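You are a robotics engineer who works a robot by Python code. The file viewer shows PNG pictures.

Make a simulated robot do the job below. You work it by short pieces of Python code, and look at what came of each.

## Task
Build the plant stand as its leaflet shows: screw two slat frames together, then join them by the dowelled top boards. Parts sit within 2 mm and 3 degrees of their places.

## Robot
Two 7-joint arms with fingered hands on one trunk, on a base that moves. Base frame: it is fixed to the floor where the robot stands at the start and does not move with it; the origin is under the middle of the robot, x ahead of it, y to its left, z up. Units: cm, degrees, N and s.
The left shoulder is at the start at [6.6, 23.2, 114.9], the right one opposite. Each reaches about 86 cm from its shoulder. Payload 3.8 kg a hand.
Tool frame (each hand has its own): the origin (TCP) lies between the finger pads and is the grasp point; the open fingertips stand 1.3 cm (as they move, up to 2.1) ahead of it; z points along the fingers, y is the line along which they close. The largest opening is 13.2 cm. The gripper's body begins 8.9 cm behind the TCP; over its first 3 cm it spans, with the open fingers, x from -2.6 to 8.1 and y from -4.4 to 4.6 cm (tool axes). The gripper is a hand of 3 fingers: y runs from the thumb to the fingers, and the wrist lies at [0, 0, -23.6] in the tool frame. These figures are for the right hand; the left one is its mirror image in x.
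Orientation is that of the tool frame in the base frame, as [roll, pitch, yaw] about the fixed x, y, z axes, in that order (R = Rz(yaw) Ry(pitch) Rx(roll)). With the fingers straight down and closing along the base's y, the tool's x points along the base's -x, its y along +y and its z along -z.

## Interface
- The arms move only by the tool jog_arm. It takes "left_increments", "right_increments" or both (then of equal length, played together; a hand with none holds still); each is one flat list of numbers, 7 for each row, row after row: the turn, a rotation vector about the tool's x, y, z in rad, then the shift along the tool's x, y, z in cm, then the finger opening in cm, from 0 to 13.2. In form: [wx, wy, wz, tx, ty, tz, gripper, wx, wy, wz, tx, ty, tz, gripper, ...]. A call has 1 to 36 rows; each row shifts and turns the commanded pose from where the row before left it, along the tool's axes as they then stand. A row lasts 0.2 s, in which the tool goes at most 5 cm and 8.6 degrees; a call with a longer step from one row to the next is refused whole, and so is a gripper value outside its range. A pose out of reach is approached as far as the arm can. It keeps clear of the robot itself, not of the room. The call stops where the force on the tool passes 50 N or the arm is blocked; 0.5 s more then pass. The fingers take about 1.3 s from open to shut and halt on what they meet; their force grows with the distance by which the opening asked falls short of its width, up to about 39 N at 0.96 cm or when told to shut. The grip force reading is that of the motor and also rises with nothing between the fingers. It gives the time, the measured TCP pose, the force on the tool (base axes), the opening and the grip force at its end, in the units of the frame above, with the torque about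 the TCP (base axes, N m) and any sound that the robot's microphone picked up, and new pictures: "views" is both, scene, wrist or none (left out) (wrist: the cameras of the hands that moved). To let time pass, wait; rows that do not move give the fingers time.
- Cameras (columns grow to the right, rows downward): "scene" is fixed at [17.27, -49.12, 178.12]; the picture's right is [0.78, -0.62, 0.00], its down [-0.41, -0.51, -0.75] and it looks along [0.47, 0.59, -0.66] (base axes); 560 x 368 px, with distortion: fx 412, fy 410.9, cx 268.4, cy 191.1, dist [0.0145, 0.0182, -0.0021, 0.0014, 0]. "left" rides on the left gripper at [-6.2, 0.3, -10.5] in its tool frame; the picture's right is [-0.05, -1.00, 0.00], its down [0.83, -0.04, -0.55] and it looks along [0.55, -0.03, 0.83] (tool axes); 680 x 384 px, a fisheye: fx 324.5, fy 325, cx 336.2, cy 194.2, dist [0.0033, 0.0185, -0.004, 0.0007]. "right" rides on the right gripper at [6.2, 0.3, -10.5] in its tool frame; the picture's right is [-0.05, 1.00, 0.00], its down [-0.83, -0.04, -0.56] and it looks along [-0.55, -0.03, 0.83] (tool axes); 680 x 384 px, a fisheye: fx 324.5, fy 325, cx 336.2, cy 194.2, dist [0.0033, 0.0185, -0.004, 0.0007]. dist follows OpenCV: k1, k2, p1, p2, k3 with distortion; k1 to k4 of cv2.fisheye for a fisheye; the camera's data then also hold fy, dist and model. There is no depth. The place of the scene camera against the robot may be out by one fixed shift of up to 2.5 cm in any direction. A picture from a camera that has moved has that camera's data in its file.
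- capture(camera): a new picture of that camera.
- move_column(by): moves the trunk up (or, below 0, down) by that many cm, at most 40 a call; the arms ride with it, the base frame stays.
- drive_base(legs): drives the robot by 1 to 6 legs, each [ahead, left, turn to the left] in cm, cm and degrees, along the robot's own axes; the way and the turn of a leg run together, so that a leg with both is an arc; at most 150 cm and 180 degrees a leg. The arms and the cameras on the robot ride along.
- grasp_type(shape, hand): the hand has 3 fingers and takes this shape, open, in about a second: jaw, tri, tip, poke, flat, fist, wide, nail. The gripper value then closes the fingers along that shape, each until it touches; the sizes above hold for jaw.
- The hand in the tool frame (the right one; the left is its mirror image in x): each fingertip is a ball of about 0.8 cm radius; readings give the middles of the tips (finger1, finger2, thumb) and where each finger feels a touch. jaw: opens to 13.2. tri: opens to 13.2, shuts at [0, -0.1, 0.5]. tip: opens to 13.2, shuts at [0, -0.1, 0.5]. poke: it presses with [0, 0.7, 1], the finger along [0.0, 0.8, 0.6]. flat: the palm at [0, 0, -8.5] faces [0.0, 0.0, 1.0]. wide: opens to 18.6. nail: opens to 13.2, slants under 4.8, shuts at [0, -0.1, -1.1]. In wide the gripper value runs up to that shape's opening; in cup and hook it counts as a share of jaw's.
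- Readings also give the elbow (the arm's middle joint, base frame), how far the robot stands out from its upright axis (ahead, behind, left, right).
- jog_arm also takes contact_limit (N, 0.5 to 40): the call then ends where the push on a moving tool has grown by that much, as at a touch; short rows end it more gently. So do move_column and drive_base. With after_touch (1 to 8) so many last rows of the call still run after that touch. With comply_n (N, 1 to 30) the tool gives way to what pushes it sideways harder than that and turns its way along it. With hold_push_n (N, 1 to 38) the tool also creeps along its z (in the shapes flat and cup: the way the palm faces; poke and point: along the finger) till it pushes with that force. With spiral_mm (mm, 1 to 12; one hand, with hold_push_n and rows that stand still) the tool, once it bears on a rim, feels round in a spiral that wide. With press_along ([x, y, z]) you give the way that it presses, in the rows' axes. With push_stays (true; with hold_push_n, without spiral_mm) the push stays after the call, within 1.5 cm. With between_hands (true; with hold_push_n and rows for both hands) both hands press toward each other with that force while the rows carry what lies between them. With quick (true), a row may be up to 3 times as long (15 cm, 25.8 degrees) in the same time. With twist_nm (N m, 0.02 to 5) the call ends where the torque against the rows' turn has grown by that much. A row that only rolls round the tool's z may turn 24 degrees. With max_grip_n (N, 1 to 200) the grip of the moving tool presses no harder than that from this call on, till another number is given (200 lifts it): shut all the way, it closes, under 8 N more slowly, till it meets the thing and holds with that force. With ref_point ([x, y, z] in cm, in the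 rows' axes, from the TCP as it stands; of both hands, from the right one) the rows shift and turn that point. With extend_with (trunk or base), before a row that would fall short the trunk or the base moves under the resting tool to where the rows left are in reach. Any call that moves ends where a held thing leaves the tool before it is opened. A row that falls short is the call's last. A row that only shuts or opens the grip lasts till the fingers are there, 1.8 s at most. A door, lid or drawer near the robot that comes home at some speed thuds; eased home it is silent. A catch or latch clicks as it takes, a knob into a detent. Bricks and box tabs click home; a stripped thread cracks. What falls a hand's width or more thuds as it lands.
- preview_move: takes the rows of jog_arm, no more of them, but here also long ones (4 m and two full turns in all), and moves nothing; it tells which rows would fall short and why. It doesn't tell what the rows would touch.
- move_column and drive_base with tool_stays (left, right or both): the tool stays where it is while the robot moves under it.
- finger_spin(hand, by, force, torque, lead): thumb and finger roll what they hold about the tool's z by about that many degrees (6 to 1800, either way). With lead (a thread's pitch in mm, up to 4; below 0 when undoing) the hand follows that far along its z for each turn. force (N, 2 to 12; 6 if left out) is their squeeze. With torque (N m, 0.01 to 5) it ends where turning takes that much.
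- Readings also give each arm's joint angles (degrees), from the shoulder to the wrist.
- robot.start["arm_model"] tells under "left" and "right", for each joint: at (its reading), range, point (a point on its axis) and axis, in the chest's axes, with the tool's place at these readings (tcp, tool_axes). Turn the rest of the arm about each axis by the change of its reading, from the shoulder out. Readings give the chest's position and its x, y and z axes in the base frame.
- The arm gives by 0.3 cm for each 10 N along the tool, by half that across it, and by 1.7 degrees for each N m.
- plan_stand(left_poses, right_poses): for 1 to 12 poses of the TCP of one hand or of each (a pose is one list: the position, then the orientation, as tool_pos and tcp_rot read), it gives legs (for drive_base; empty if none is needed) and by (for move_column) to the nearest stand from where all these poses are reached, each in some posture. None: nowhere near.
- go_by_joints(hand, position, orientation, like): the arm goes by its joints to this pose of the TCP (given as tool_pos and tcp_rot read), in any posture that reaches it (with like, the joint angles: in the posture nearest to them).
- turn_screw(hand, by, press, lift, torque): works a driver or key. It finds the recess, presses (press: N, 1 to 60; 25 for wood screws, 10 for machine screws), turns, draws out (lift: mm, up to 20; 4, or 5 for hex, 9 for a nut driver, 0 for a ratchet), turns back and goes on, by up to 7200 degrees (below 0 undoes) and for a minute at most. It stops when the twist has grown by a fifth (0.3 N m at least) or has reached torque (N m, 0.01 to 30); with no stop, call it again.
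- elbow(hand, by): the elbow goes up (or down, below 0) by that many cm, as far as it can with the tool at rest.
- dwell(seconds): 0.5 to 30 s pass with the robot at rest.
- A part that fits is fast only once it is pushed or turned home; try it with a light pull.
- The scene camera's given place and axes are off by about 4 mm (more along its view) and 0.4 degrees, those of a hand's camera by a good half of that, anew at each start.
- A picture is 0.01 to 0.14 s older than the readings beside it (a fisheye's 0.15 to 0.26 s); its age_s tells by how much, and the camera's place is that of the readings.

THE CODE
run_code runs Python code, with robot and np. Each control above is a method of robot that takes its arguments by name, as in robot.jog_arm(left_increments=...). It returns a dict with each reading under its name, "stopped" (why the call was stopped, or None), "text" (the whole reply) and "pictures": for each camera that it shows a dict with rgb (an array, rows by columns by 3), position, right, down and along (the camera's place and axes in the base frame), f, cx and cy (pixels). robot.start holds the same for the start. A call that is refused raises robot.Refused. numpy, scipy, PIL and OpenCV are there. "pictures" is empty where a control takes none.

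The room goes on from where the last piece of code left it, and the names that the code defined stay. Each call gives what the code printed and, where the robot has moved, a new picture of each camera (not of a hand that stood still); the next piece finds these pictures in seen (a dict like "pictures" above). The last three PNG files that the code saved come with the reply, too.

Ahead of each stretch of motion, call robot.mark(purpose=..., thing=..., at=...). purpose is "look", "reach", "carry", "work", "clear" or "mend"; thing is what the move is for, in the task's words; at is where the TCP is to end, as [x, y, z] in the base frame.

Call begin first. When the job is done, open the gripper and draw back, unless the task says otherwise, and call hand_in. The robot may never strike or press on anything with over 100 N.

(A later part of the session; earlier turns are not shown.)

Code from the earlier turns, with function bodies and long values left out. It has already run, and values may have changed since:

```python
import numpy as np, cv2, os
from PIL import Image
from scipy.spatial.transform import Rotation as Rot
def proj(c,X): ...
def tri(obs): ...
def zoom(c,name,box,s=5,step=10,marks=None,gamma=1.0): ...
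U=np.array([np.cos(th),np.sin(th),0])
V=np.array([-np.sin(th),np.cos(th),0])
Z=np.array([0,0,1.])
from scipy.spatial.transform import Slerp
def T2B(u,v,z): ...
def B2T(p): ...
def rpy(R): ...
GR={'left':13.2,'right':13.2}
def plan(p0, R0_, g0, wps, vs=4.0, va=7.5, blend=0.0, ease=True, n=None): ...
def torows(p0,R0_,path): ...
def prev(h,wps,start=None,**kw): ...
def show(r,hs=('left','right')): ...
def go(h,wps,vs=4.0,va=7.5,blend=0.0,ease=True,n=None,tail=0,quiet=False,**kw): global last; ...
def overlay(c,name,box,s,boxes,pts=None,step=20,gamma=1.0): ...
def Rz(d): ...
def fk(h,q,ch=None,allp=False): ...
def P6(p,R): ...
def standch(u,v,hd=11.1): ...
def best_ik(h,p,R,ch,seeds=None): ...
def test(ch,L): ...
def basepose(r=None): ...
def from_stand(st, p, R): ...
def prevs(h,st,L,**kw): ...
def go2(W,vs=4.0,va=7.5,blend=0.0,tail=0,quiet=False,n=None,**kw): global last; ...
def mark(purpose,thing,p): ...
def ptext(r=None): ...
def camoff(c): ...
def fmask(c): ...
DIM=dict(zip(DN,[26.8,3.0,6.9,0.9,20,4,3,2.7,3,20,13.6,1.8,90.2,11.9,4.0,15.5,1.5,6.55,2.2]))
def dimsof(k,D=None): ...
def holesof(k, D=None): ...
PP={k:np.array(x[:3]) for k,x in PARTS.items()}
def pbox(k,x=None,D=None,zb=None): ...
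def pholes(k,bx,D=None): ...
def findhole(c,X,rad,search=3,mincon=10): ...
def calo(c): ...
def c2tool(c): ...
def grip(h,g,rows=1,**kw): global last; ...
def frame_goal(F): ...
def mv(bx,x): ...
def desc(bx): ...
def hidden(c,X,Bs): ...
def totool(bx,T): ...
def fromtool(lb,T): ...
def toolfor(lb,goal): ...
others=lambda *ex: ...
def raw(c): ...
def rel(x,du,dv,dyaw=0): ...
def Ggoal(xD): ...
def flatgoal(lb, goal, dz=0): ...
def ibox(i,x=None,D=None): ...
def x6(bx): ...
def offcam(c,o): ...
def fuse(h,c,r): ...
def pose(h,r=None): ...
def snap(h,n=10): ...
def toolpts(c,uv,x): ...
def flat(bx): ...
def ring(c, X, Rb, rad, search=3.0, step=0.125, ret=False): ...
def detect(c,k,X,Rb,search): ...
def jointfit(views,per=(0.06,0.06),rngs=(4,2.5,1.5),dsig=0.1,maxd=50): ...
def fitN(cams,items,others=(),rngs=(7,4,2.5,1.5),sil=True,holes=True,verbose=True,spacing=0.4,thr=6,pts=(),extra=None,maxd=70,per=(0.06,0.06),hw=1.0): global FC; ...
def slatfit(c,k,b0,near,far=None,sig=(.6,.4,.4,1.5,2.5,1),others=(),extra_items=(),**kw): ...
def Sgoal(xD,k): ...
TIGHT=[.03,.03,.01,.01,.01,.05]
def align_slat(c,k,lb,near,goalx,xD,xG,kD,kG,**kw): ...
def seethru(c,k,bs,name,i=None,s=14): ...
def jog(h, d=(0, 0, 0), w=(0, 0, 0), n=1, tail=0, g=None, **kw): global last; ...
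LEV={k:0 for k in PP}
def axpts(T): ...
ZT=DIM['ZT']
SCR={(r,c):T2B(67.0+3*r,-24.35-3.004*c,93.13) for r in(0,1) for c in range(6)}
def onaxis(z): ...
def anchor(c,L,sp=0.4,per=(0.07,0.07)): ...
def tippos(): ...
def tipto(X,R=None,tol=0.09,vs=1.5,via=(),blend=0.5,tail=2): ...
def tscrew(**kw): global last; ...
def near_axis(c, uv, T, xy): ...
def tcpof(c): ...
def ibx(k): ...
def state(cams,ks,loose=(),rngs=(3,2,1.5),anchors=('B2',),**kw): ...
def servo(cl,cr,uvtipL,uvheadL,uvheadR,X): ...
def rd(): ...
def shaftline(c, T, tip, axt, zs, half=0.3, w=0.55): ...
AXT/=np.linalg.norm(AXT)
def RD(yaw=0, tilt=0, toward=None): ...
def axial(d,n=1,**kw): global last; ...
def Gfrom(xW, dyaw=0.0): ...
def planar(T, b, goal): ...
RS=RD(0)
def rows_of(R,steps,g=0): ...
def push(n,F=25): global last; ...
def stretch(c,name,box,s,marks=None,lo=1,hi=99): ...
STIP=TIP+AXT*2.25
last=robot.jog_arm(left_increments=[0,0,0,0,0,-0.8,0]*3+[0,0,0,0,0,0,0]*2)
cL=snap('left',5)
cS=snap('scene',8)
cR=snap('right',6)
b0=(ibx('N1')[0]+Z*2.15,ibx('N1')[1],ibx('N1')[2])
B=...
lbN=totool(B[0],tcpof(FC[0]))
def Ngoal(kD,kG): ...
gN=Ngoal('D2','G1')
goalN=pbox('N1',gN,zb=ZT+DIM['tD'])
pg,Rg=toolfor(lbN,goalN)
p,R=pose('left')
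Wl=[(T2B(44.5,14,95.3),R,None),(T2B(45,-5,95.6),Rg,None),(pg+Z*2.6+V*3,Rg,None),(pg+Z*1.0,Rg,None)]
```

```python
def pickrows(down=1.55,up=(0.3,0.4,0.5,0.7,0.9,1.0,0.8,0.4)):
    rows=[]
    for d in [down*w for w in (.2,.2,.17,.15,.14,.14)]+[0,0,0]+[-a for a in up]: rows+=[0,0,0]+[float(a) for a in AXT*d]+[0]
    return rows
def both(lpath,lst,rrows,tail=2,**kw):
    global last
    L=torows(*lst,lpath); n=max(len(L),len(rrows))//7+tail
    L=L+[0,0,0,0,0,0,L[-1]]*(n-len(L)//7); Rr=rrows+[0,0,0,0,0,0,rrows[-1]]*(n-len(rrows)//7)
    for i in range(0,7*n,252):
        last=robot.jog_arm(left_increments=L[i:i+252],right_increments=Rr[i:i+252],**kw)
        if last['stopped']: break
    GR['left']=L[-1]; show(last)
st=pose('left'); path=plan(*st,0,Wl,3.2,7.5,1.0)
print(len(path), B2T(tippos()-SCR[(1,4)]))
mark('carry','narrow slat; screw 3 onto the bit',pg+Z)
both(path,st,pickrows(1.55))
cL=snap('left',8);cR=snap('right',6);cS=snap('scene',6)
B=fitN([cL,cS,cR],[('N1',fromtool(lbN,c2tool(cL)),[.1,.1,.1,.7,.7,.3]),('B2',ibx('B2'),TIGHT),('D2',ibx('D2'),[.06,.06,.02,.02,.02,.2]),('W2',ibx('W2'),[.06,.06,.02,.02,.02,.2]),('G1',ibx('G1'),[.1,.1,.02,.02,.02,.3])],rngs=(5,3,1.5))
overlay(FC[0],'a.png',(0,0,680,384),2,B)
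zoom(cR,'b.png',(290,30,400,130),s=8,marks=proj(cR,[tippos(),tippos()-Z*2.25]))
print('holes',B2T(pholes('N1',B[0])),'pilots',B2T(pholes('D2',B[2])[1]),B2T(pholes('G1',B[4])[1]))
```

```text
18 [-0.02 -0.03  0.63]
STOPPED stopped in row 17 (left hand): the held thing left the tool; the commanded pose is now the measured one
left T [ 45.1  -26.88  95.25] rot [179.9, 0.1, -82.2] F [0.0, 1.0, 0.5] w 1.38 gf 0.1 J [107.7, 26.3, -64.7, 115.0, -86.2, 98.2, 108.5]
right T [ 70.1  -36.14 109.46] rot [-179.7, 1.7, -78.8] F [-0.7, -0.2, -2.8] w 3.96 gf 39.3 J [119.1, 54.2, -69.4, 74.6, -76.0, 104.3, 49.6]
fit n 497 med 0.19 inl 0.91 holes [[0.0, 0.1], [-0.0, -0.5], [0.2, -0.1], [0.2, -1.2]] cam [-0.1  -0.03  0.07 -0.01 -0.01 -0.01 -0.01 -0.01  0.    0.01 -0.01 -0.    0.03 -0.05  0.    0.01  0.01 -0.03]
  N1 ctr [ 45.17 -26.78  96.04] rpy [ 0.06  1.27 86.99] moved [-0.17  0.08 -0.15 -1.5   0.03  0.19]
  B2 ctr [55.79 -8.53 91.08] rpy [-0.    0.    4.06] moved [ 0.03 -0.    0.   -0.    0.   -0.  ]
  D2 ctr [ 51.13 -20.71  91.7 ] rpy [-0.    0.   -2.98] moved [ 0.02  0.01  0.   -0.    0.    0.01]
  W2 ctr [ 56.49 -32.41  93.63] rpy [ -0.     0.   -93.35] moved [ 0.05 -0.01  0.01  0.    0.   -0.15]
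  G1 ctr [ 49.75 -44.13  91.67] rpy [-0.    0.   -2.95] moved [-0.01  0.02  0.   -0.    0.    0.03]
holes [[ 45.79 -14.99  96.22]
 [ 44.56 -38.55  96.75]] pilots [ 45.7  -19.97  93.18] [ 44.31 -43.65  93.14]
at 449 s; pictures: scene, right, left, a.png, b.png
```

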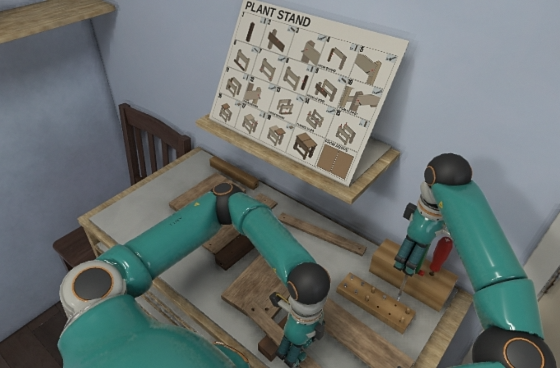

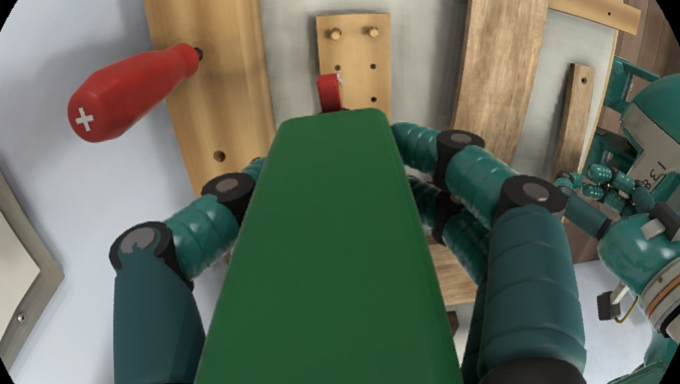

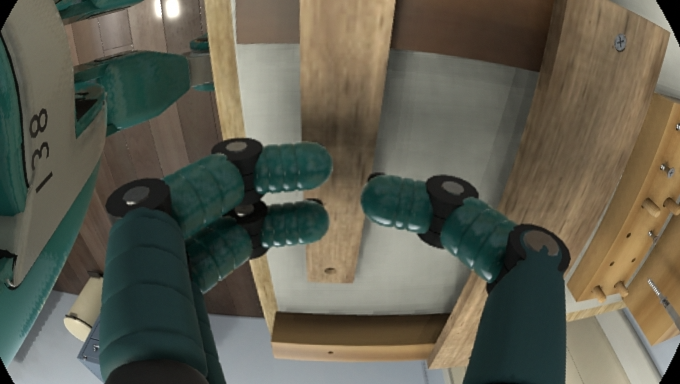

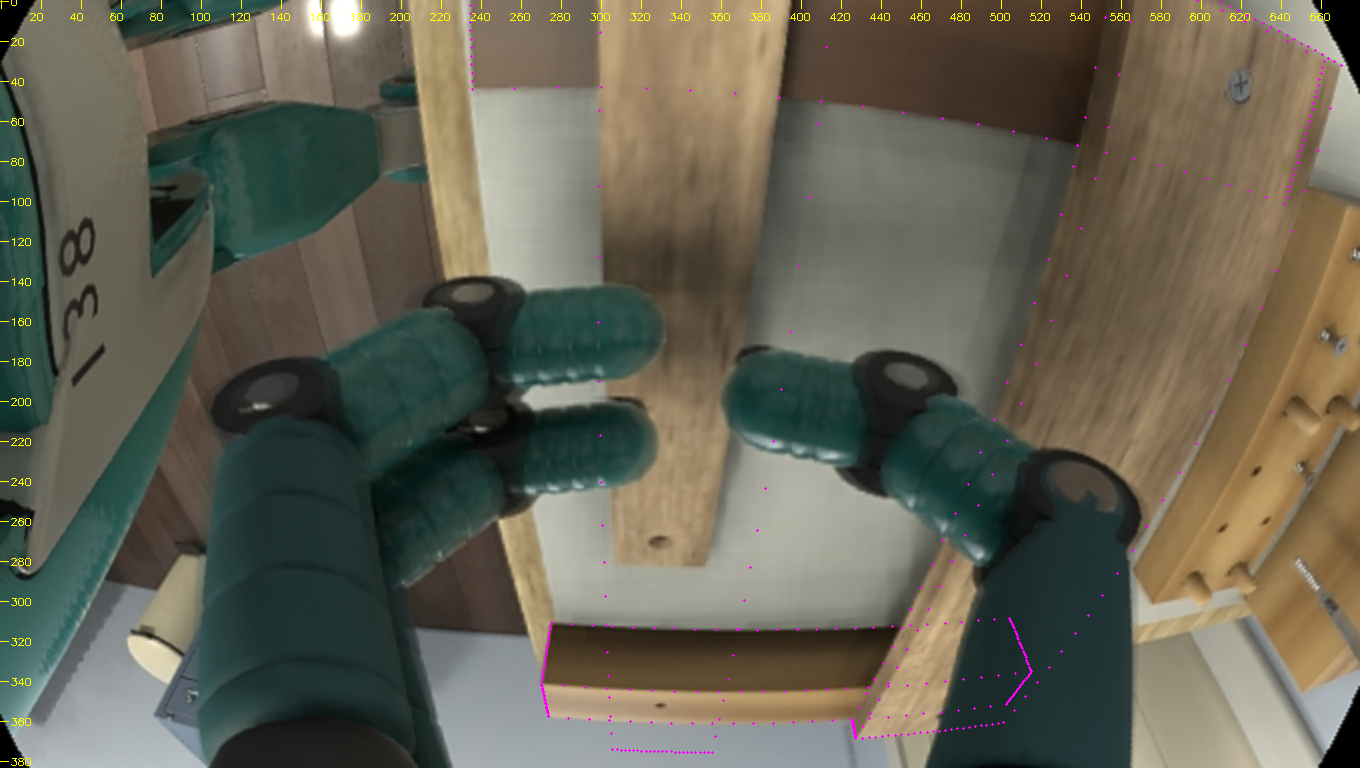

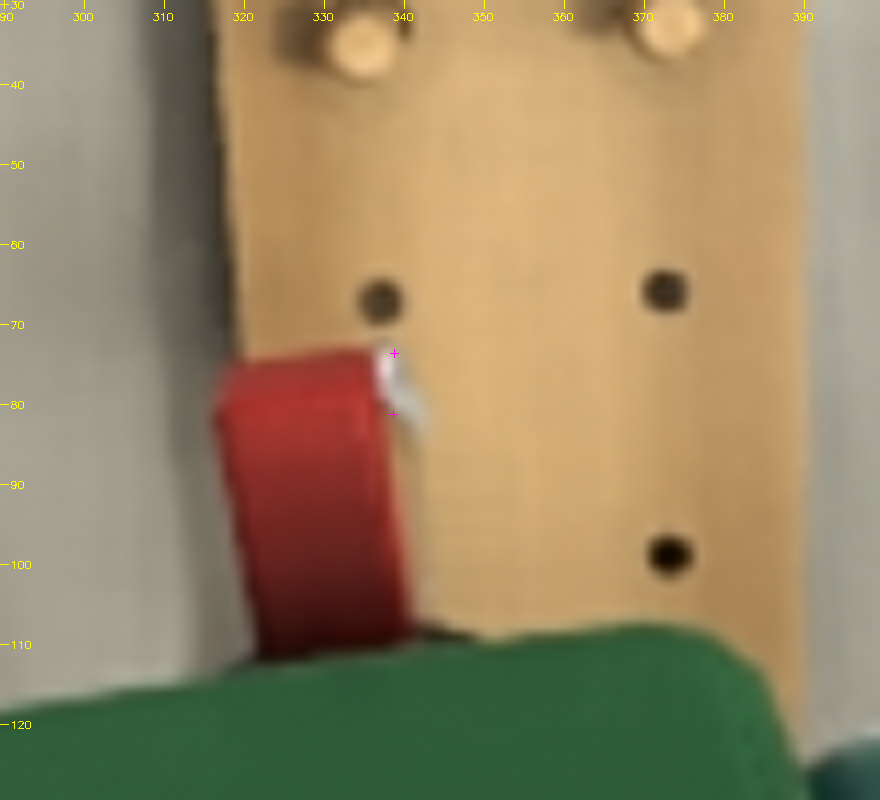

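```python
cL=snap('left',8);cR=snap('right',6);cS=snap('scene',6)
Xh,e=tri([(cL,(330,271)),(cR,(584.5,80))]); print(B2T(Xh),e)
tl=11.0; ax=Rz(87)@U*np.cos(np.radians(tl))+Z*np.sin(np.radians(tl)); yy=np.cross(Z,ax); yy/=np.linalg.norm(yy); Rn=np.array([ax,yy,np.cross(ax,yy)]).T
b0=(Xh+ax*DIM['hs']-Rn[:,2]*DIM['ts']/2,Rn,ibx('N1')[2]); print(desc(b0))
B=fitN([cL,cS,cR],[('N1',b0,[.4,.4,.3,2,2,2]),('B2',ibx('B2'),TIGHT),('D2',ibx('D2'),[.06,.06,.02,.02,.02,.2]),('W2',ibx('W2'),[.06,.06,.02,.02,.02,.2]),('G1',ibx('G1'),[.1,.1,.02,.02,.02,.3])],rngs=(8,5,3,1.5))
overlay(FC[0],'a.png',(0,0,680,384),2,B)
overlay(FC[2],'b.png',(450,0,680,260),4,B)
print(last['left_fingertips'])
```

```text
[ 44.5  -36.06  91.51] [0.02, 0.02]
ctr [ 45.11 -24.41  93.32] rpy [  0. -11.  87.]
fit n 643 med 0.18 inl 0.92 holes [[0.4, -0.3], [-0.1, -0.1], [0.2, -0.2], [-0.0, -1.2]] cam [-0.09 -0.03  0.09 -0.02 -0.02  0.02 -0.01 -0.01 -0.    0.   -0.01 -0.    0.03 -0.05  0.    0.    0.03 -0.03]
  N1 ctr [ 45.07 -24.41  93.23] rpy [  0.05 -11.24  86.95] moved [-0.04  0.   -0.09  0.24  0.04 -0.04]
  B2 ctr [55.78 -8.52 91.08] rpy [0.   0.   4.06] moved [ 0.02  0.    0.    0.    0.   -0.  ]
  D2 ctr [ 51.14 -20.71  91.69] rpy [-0.   -0.   -3.03] moved [ 0.04  0.   -0.   -0.   -0.   -0.04]
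  W2 ctr [ 56.48 -32.42  93.64] rpy [ -0.     0.   -93.35] moved [ 0.04 -0.02  0.01  0.    0.   -0.15]
  G1 ctr [ 49.76 -44.12  91.67] rpy [-0.    0.   -2.95] moved [-0.    0.03 -0.   -0.    0.    0.02]
[[-1.16, 1.4, -1.19], [1.27, 1.31, -1.16], [-0.01, -1.6, -1.23]]
at 449 s; pictures: a.png, b.png
```

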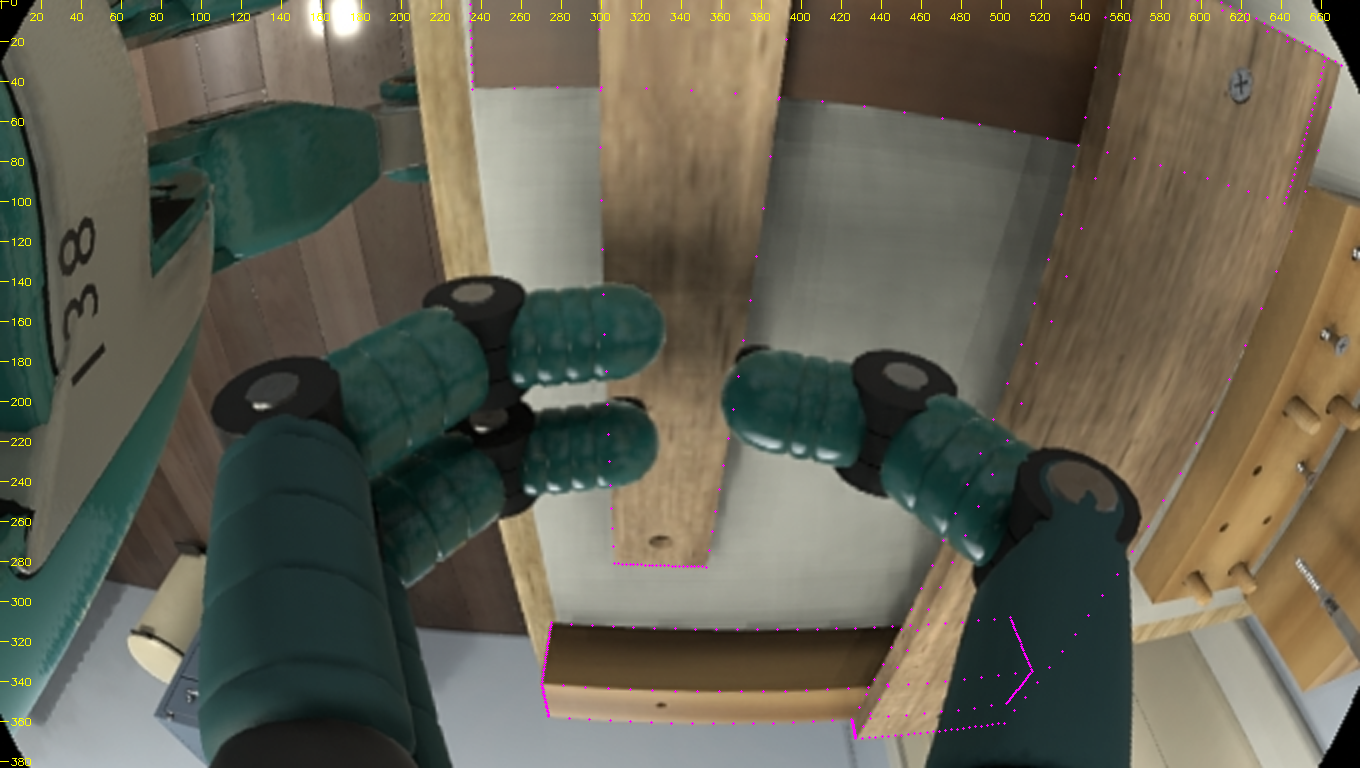

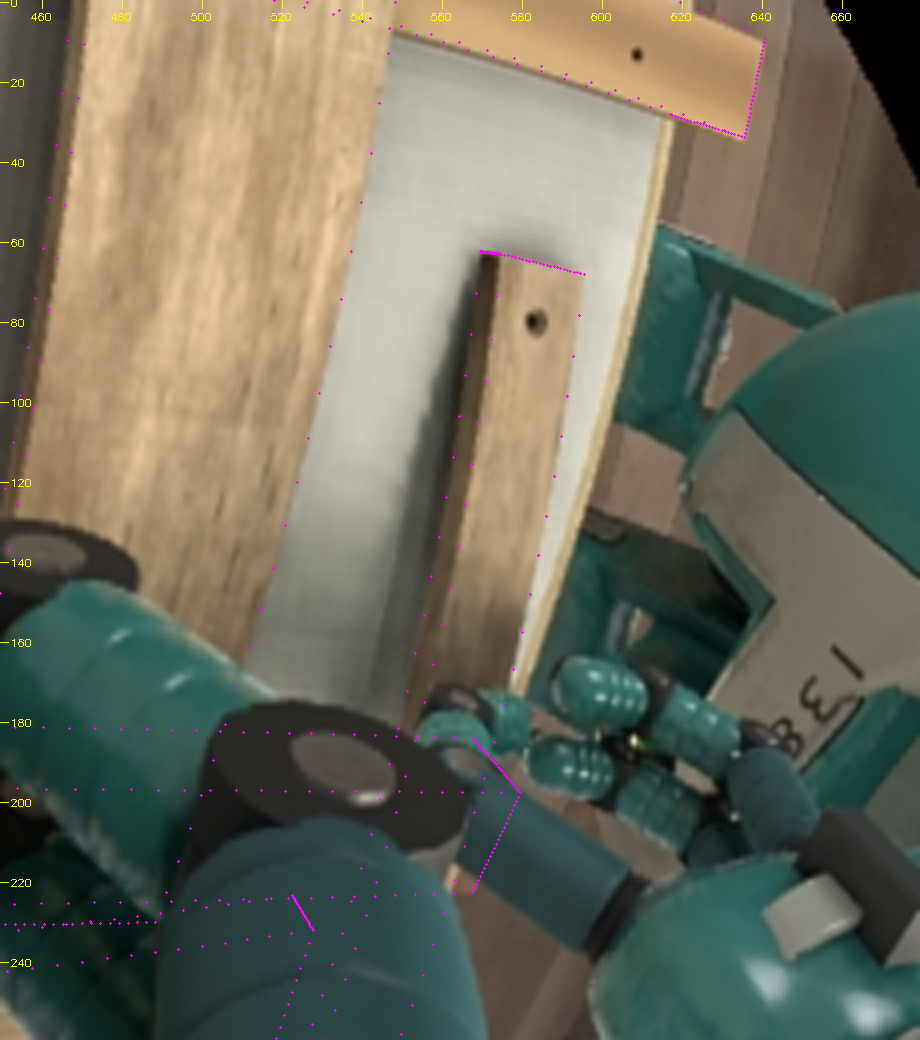

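```python
bN=B[0]; ax=bN[1][:,0]; nn=bN[1][:,2]
Rg_=np.array([-ax,np.cross(-nn,-ax),-nn]).T; Xg=bN[0]-ax*0.9+nn*0.42
mark('mend','narrow slat (pick it up again)',Xg)
go('left',[(Xg+nn*4.6,Rg_,2.5)],vs=2,quiet=True)
last=robot.grasp_type(shape='jaw',hand='left'); GR['left']=13.2
go('left',[(Xg+nn*3.0,Rg_,6.0),(Xg,Rg_,5.0)],vs=1.5,blend=0.5,tail=3)
print(last['left_fingertips'])
cL=snap('left',5)
B1=fitN([cL],[('N1',bN,[.05,.05,.05,.3,.3,.3]),('G1',B[4],TIGHT),('W2',B[3],TIGHT)],rngs=(5,3,1.5))
print('slat in tool',totool(B1[0],tcpof(FC[0]))[0])
overlay(FC[0],'a.png',(140,0,540,384),2,B1)
```

```text
left T [ 45.03 -25.54  93.26] rot [179.8, 11.3, -82.1] F [0.0, 0.5, -0.1] w 5.12 gf 0.1 J [117.5, 24.3, -77.2, 110.6, -79.3, 95.2, 108.1]
  err [-0.04 -0.18 -0.16] 0.18 t 453.1
[[-1.19, 3.28, 0.47], [1.2, 3.17, 0.46], [0.03, -3.59, 0.42]]
fit n 168 med 0.22 inl 0.97 holes [[0.2, -0.1], [0.1, -0.1]] cam [-0.03 -0.06 -0.07  0.01  0.    0.01]
  N1 ctr [ 45.07 -24.43  93.25] rpy [  0.06 -11.26  87.07] moved [ 0.01 -0.02  0.02  0.02  0.    0.12]
  G1 ctr [ 49.76 -44.11  91.67] rpy [-0.    0.   -2.95] moved [ 0.    0.01 -0.   -0.   -0.   -0.  ]
  W2 ctr [ 56.49 -32.44  93.63] rpy [ -0.     0.   -93.34] moved [ 0.01 -0.02 -0.   -0.    0.    0.01]
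slat in tool [-1.01 -0.08  0.3 ]
at 453 s; pictures: scene, left, a.png
```

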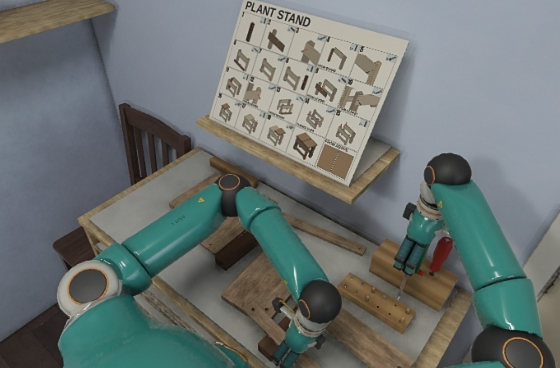

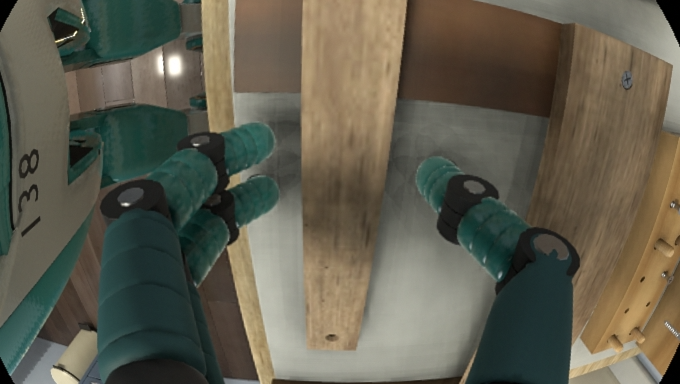

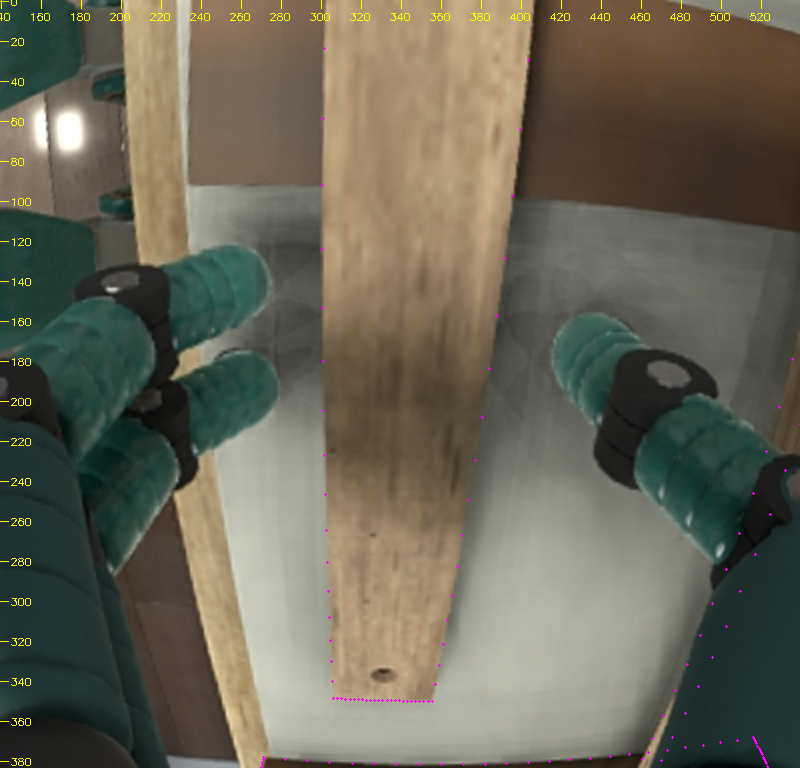

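```python
grip('left',0,max_grip_n=18)
cL=snap('left',4)
B1=fitN([cL],[('N1',B1[0],[.1,.1,.1,.6,.6,.5]),('G1',B[4],TIGHT),('W2',B[3],TIGHT)],rngs=(5,3,1.5))
lbN=totool(B1[0],tcpof(FC[0])); print(lbN[0],rpy(lbN[1]))
for k,b in zip(('D2','W2','G1'),B[2:]): PP[k]=flat(b)
gN=Ngoal('D2','G1'); goalN=pbox('N1',gN,zb=ZT+DIM['tD']); pg,Rg=toolfor(lbN,goalN)
p,R=pose('left'); Rm=Slerp([0,1],Rot.from_matrix([R,Rg]))(0.9).as_matrix()
mark('carry','narrow slat',pg)
go('left',[(p+Z*1.7-V*0.3,Rm,None),(pg+Z*1.2+V*1.5,Rg,None),(pg+Z*0.45,Rg,None)],vs=1.6,va=4,blend=0.6,tail=2)
cL=snap('left',8);cR=snap('right',6);cS=snap('scene',6)
B=fitN([cL,cS,cR],[('N1',fromtool(lbN,c2tool(cL)),[.1,.1,.1,.7,.7,.3]),('B2',ibx('B2'),TIGHT),('D2',ibx('D2'),[.06,.06,.02,.02,.02,.2]),('W2',ibx('W2'),[.06,.06,.02,.02,.02,.2]),('G1*',ibx('G1'),[.06,.06,.02,.02,.02,.2])],rngs=(5,3,1.5))
overlay(FC[0],'a.png',(0,0,680,384),2,B)
overlay(FC[2],'b.png',(450,0,680,260),4,B)
hN=pholes('N1',B[0]); print('hole-pilot D',B2T(hN[0]-pholes('D2',B[2])[1]),'G',B2T(hN[1]-pholes('G1',B[4])[1]))
```

```text
left grip 2.73 17.9 F [-0.4, 0.2, -0.2] tips [[-1.22, 2.13, 0.51], [1.21, 2.02, 0.43], [-0.08, -2.15, 0.4]] 
left_touch: [[-1.18, 1.58, 0.57], [1.12, 1.51, 0.53], [-0.05, -1.63, 0.41]]
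right_touch: [[1.1, 2.0, 0.48], [-1.27, 2.23, 0.48], [0.16, -2.05, 0.19]]
fit n 157 med 0.17 inl 0.97 holes [[-0.0, -0.2], [0.2, -0.0]] cam [-0.02 -0.04 -0.06 -0.    0.01 -0.01]
  N1 ctr [ 45.06 -24.45  93.31] rpy [  0.07 -10.94  87.04] moved [-0.01 -0.02  0.05 -0.32  0.03 -0.02]
  G1 ctr [ 49.76 -44.11  91.67] rpy [-0.    0.   -2.95] moved [ 0.    0.01 -0.   -0.   -0.   -0.  ]
  W2 ctr [ 56.49 -32.44  93.63] rpy [ -0.     0.   -93.35] moved [ 0.01 -0.02 -0.    0.    0.    0.  ]
[-1.   -0.05  0.25] [179.92  -0.27 179.79]
pilots [ 45.72 -19.97  93.18] [ 44.32 -43.65  93.14] spacing 23.72
left T [ 44.85 -32.74  94.47] rot [179.9, -0.1, -82.0] F [0.3, 0.3, -1.4] w 2.7 gf 17.8 J [117.4, 19.6, -73.5, 104.7, -82.9, 88.6, 107.2]
  err [-0.04 -0.01  0.11] 0.59 t 457.0
fit n 624 med 0.14 inl 0.94 holes [[0.1, -0.2], [0.1, -0.1], [-0.1, -0.3]] cam [-0.05 -0.01 -0.02  0.01  0.    0.03 -0.01 -0.   -0.    0.   -0.01 -0.   -0.01 -0.02 -0.02  0.    0.   -0.02]
  N1 ctr [ 44.92 -31.83  94.18] rpy [-0.35  0.3  87.06] moved [-0.06 -0.01  0.01  0.05 -0.4  -0.01]
  B2 ctr [55.78 -8.53 91.08] rpy [-0.    0.    4.06] moved [ 0.03 -0.    0.   -0.    0.    0.  ]
  D2 ctr [ 51.14 -20.71  91.7 ] rpy [ 0.  0. -3.] moved [-0.   -0.    0.    0.    0.    0.03]
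  W2 ctr [ 56.47 -32.44  93.62] rpy [ -0.    -0.   -93.36] moved [-0.02 -0.02 -0.01 -0.    0.   -0.01]
  G1* ctr [ 49.76 -44.11  91.67] rpy [-0.    0.   -2.99] moved [ 0.    0.01 -0.   -0.    0.   -0.03]
hole-pilot D [-0.2  -0.07  1.38] G [-0.01  0.02  1.55]
at 457 s; pictures: scene, left, a.png, b.png
```

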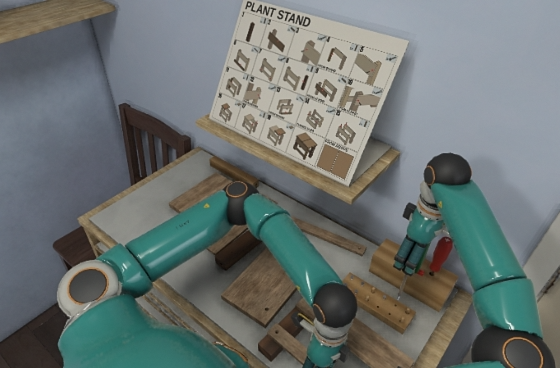

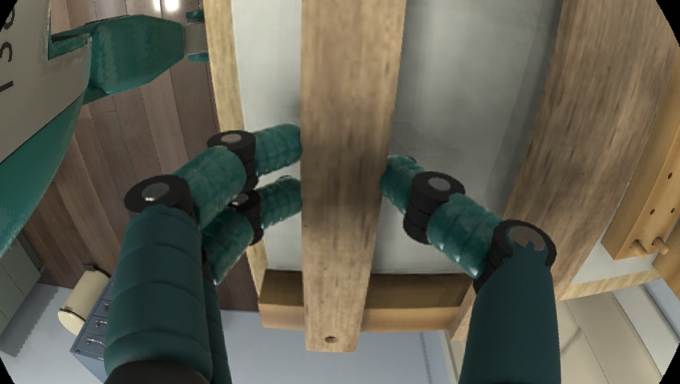

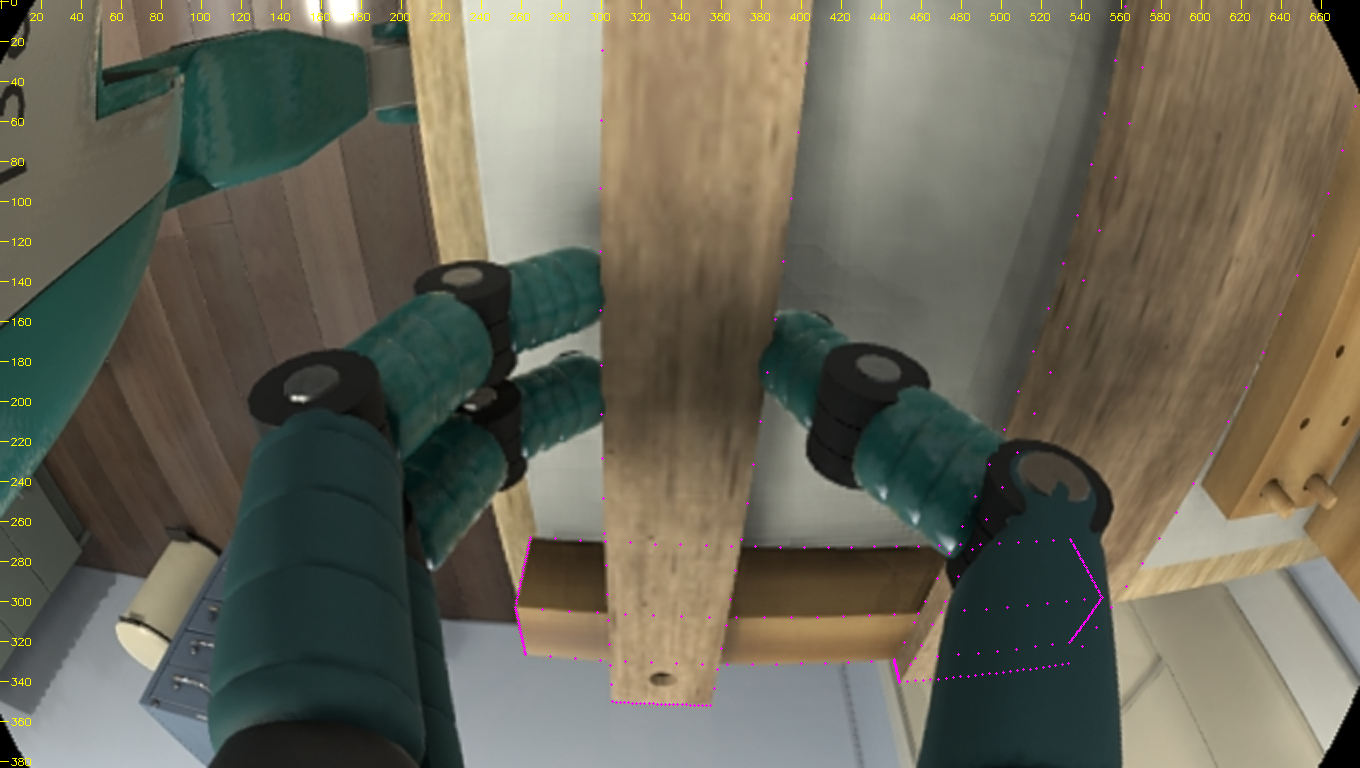

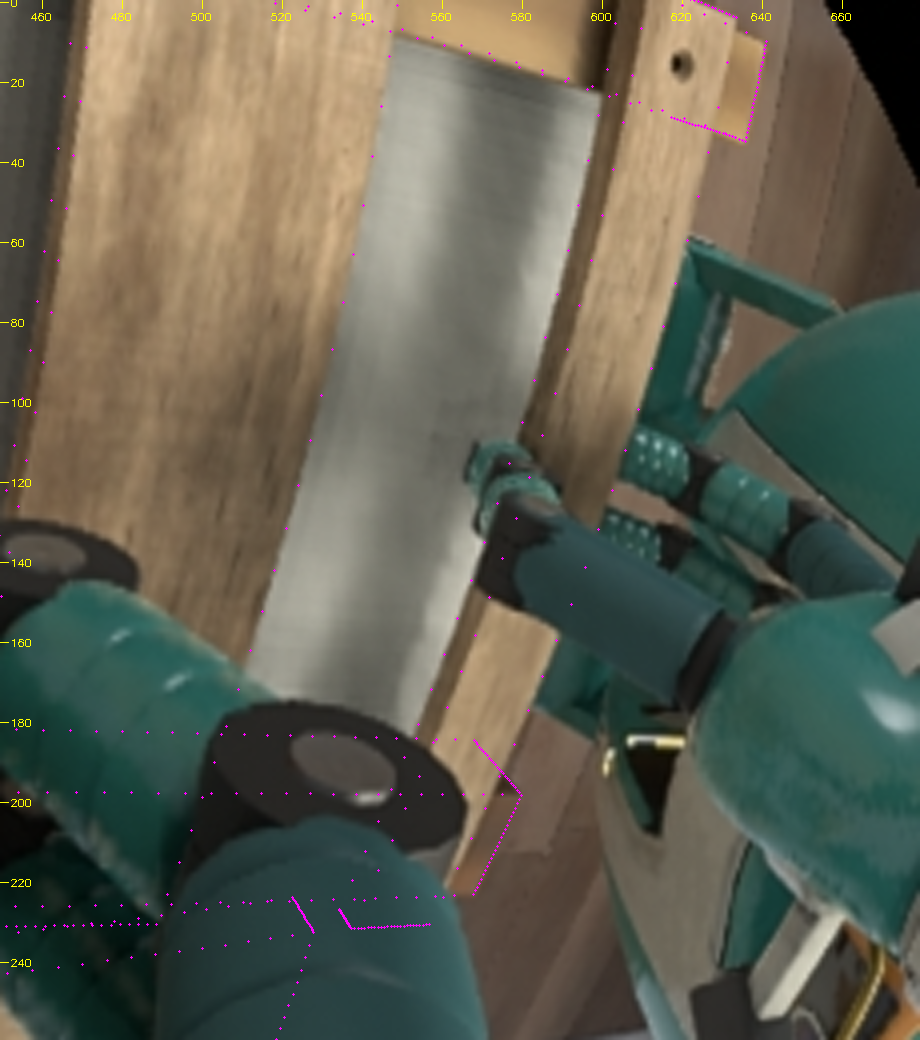

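```python
lbN=totool(B[0],tcpof(FC[0]))
jog('left',(0.10,0.03,-0.62),(-0.2,0,-0.46),n=3,tail=2)
cL=snap('left',8);cR=snap('right',6);cS=snap('scene',6)
B=fitN([cL,cS,cR],[('N1',fromtool(lbN,c2tool(cL)),[.1,.1,.1,.7,.7,.3]),('B2',ibx('B2'),TIGHT),('D2',ibx('D2'),[.06,.06,.02,.02,.02,.2]),('W2',ibx('W2'),[.06,.06,.02,.02,.02,.2]),('G1*',ibx('G1'),[.06,.06,.02,.02,.02,.2])],rngs=(5,3,1.5))
hN=pholes('N1',B[0]); print('hole-pilot D',B2T(hN[0]-pholes('D2',B[2])[1]),'G',B2T(hN[1]-pholes('G1',B[4])[1]))
hole=hN[1]
for yaw in (0,-15):
    R_=RD(yaw)
    print(prev('right',[(T2B(56,-46,97.5)-R_@STIP,R_,None),(hole+Z*1.5-R_@STIP,R_,None),(hole+Z*0.5-R_@STIP,R_,None),(hole-Z*2.7-R_@STIP,R_,None)],vs=3,blend=0.7))
```

```text
left T [ 45.01 -32.72  93.83] rot [179.8, -0.1, -82.4] F [-0.2, -0.9, 2.1] w 2.75 gf 18.1 J [116.8, 19.6, -74.0, 104.8, -83.5, 88.2, 106.5]
fit n 605 med 0.14 inl 0.94 holes [[0.1, -0.2], [0.1, -0.1], [-0.2, -0.3]] cam [-0.1   0.02  0.02 -0.02 -0.02  0.04 -0.01 -0.   -0.    0.   -0.01 -0.   -0.01 -0.01 -0.01  0.    0.01 -0.01]
  N1 ctr [ 45.05 -31.8   93.66] rpy [-0.2  -0.03 86.63] moved [-0.1  -0.01  0.02  0.34  0.04  0.01]
  B2 ctr [55.79 -8.53 91.08] rpy [-0.    0.    4.06] moved [ 0.03 -0.01  0.   -0.    0.    0.  ]
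  D2 ctr [ 51.16 -20.7   91.69] rpy [ 0.   -0.   -3.01] moved [ 0.02  0.01  0.    0.   -0.    0.02]
  W2 ctr [ 56.48 -32.41  93.62] rpy [ -0.    0.  -93.4] moved [-0.    0.01  0.    0.    0.   -0.05]
  G1* ctr [ 49.77 -44.11  91.67] rpy [-0.    0.   -2.91] moved [ 0.02  0.01 -0.01 -0.    0.    0.04]
hole-pilot D [ 0.   -0.05  0.93] G [0.02 0.07 0.97]
every row is in reach
right fingertips at the last pose, as now bent (base frame): [[49.8, -35.8, 105.9], [49.1, -33.5, 106.0], [54.6, -33.7, 106.3]]
every row is in reach
right fingertips at the last pose, as now bent (base frame): [[49.5, -35.2, 105.9], [49.4, -32.8, 106.0], [54.7, -34.4, 106.3]]
at 458 s; pictures: scene, left
```

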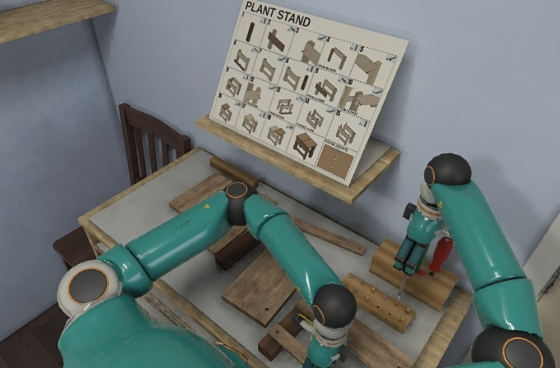

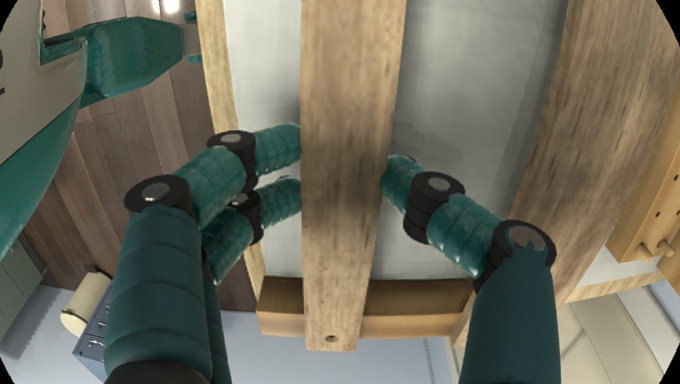

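```python
for k,b in zip(('N1','D2','W2','G1'),(B[0],B[2],B[3],B[4])): PP[k]=flat(b)
LEV['N1']=1
X=hole+Z*0.55
Wr=[(T2B(62,-43,98)-RS@STIP,RS,None),(hole+T2B(3,-1.5,2.2)-RS@STIP,RS,None),(X+Z*0.6-RS@STIP,RS,None),(X-RS@STIP,RS,None)]
pl,Rl=pose('left')
mark('carry','screw 3',X-RS@STIP)
go2({'right':Wr,'left':[(pl-Z*0.17,Rl,None)]},vs=3.5,blend=0.7,tail=2)
cL=snap('left',6);cR=snap('right',8)
B=fitN([cL,cR],[('N1*',ibx('N1'),[.05,.05,.02,.1,.1,.15]),('W2*',ibx('W2'),[.05,.05,.01,.01,.01,.15]),('G1*',ibx('G1'),[.05,.05,.02,.02,.02,.2])],rngs=(4,2,1.5))
Tn=tcpof(FC[1]); hole=pholes('N1',B[0])[1]; sp=Tn[0]+Tn[1]@STIP; print('point-hole',B2T(sp-hole),'hole-pilot',B2T(hole-pholes('G1',B[2])[1]))
zoom(cL,'a.png',(300,320,364,384),s=12,marks=proj(FC[0],[hole,sp,sp+Z*2.25]))
zoom(cR,'b.png',(315,55,365,105),s=16,marks=proj(FC[1],[hole,sp]))
```

```text
right T [ 44.26 -43.55 109.81] rot [-179.7, 1.9, -78.9] F [-0.1, 0.3, -2.8] w 3.96 gf 38.9 J [121.8, 92.1, -62.2, 133.6, -52.3, 97.9, 74.2]
  err [-0.13  0.05  0.06] 0.11 t 460.9
left T [ 45.02 -32.73  93.78] rot [179.8, -0.1, -82.4] F [-0.8, 0.0, 4.6] w 2.75 gf 18.1 J [116.4, 19.5, -74.2, 104.6, -83.7, 88.0, 106.3]
  err [ 0.03 -0.    0.13] 0.02 t 460.9
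fit n 366 med 0.21 inl 0.92 holes [] cam [-0.12  0.    0.02 -0.02 -0.01  0.03 -0.04 -0.02 -0.01  0.   -0.02 -0.02]
  N1* ctr [ 45.07 -31.79  93.64] rpy [-0.    0.02 86.62] moved [ 0.02  0.    0.01 -0.02 -0.   -0.02]
  W2* ctr [ 56.5  -32.4   93.62] rpy [ -0.     0.   -93.44] moved [ 0.02  0.   -0.    0.    0.   -0.04]
  G1* ctr [ 49.79 -44.09  91.67] rpy [-0.    0.   -2.83] moved [ 0.01  0.02  0.   -0.    0.    0.07]
point-hole [-0.1  -0.01  0.62] hole-pilot [0.03 0.05 0.94]
at 462 s; pictures: scene, right, a.png, b.png
```

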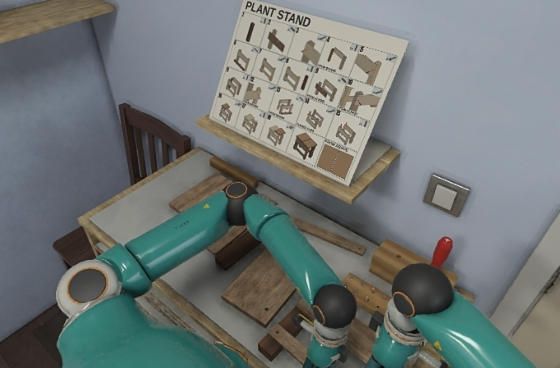

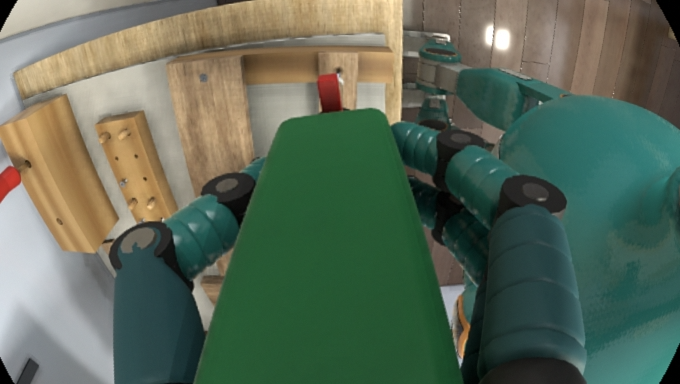

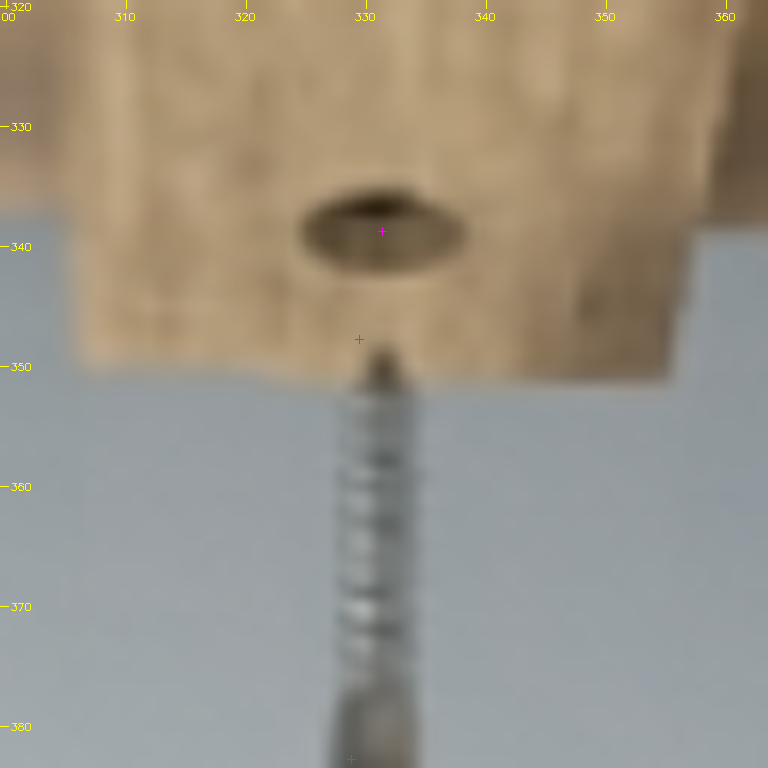

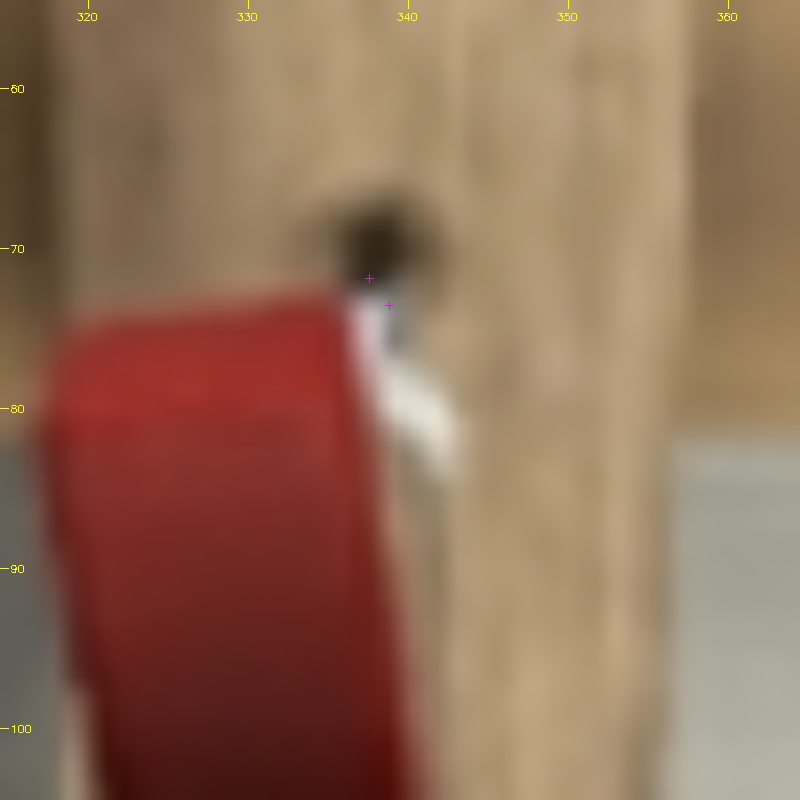

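```python
TIP=np.array([0.5,-0.03,12.75]); STIP=TIP+AXT*2.25
def insert(corr=(0,0),name='screw'):
    global last
    p,R=pose('right'); mark('carry',name+' (into its hole)',p-Z*1.9)
    last=robot.jog_arm(right_increments=rows_of(R,[(corr[0],corr[1],-0.25),(0,0,-0.3),(0,0,-0.3),(0,0,-0.3)]+[(0,0,-0.2)]*7),contact_limit=4); rd()
    z=(tippos()-Z*2.25)[2]; print('point z',round(z,2)); return z
def startit(name='screw'):
    global last
    p,R=pose('right'); mark('work',name+' (start its thread)',p-Z*0.4)
    last=robot.jog_arm(right_increments=rows_of(R,[(0,0,-0.25),(0,0,-0.2),(0,0,-0.15),(0,0,-0.12),(0,0,-0.06),(0,0,-0.05),(0,0,-0.05),(0,0,-0.05)])); rd()
z=insert((0,-0.04),'screw 3')
if z<93.0: startit('screw 3')
cL=snap('left',3);cR=snap('right',3)
zoom(cL,'a.png',(300,320,364,384),s=12,marks=proj(FC[0],[hole,hole+Z*1.3])); zoom(cR,'b.png',(315,55,365,105),s=16)
```

```text
t 464.1 z 107.88 F [0.5, 0.0, -3.4] M [0.0, 0.04, 0.01] None stopped in row 10 (right hand): the force on the tool changed by as much as was asked; the commanded pose now lies on the row's line, as far along as the tool got []
point z 92.87
t 466.4 z 107.79 F [1.3, 0.9, 23.8] M [-0.15, 0.05, 0.08] None None []
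at 467 s; pictures: scene, right, a.png, b.png
```

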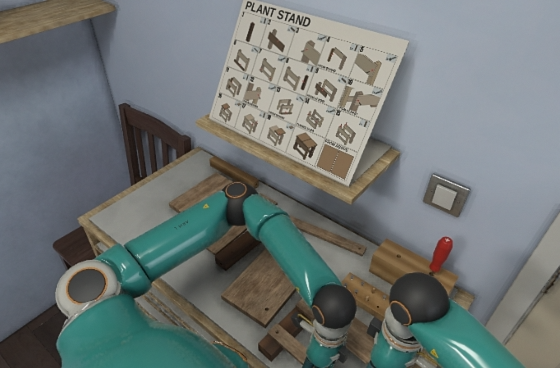

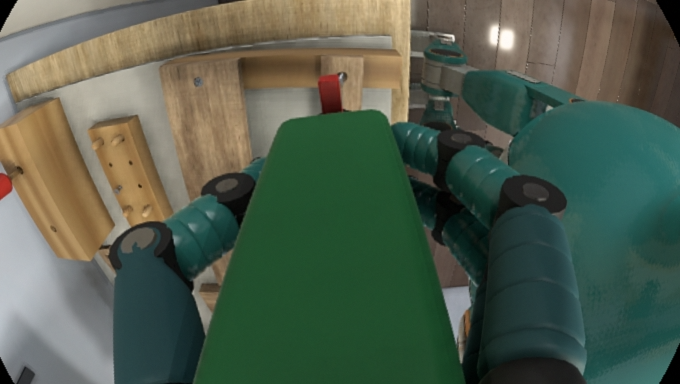

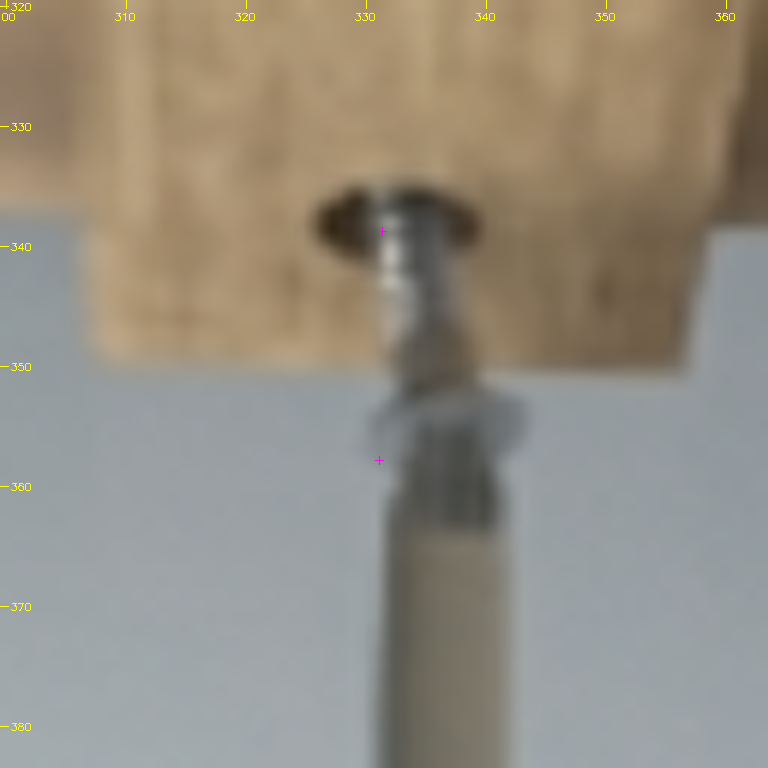

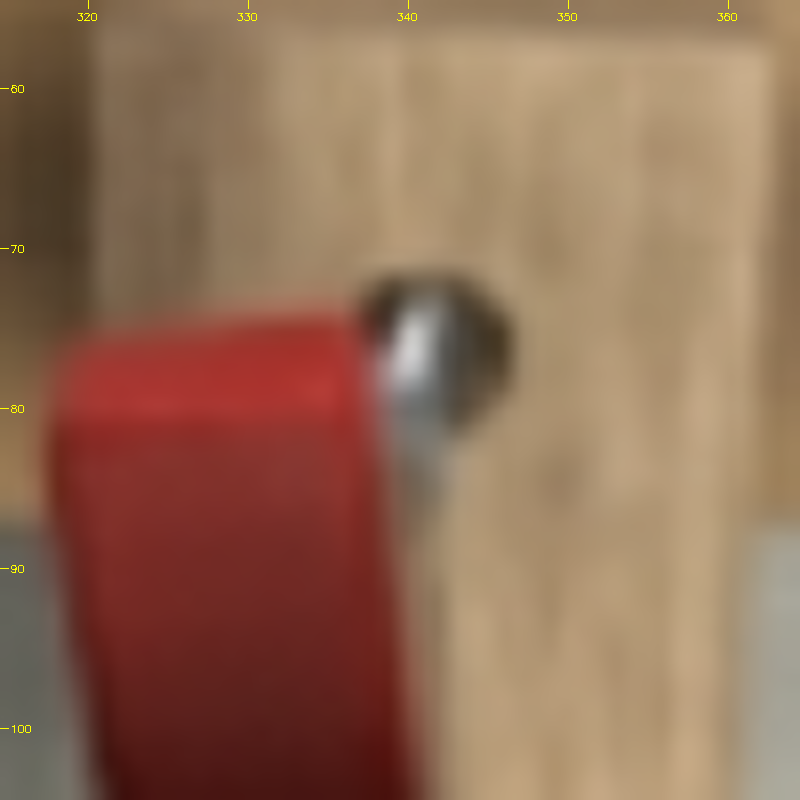

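```python
cL=snap('left',2);cR=snap('right',2)
zoom(cL,'a.png',(300,320,364,384),s=12,marks=proj(FC[0],[hole,hole+Z*1.3])); zoom(cR,'b.png',(315,55,365,105),s=16)
print(B2T(c2tool(cR)[0]))
```

```text
[ 44.51 -43.4  107.8 ]
at 470 s; pictures: a.png, b.png
```

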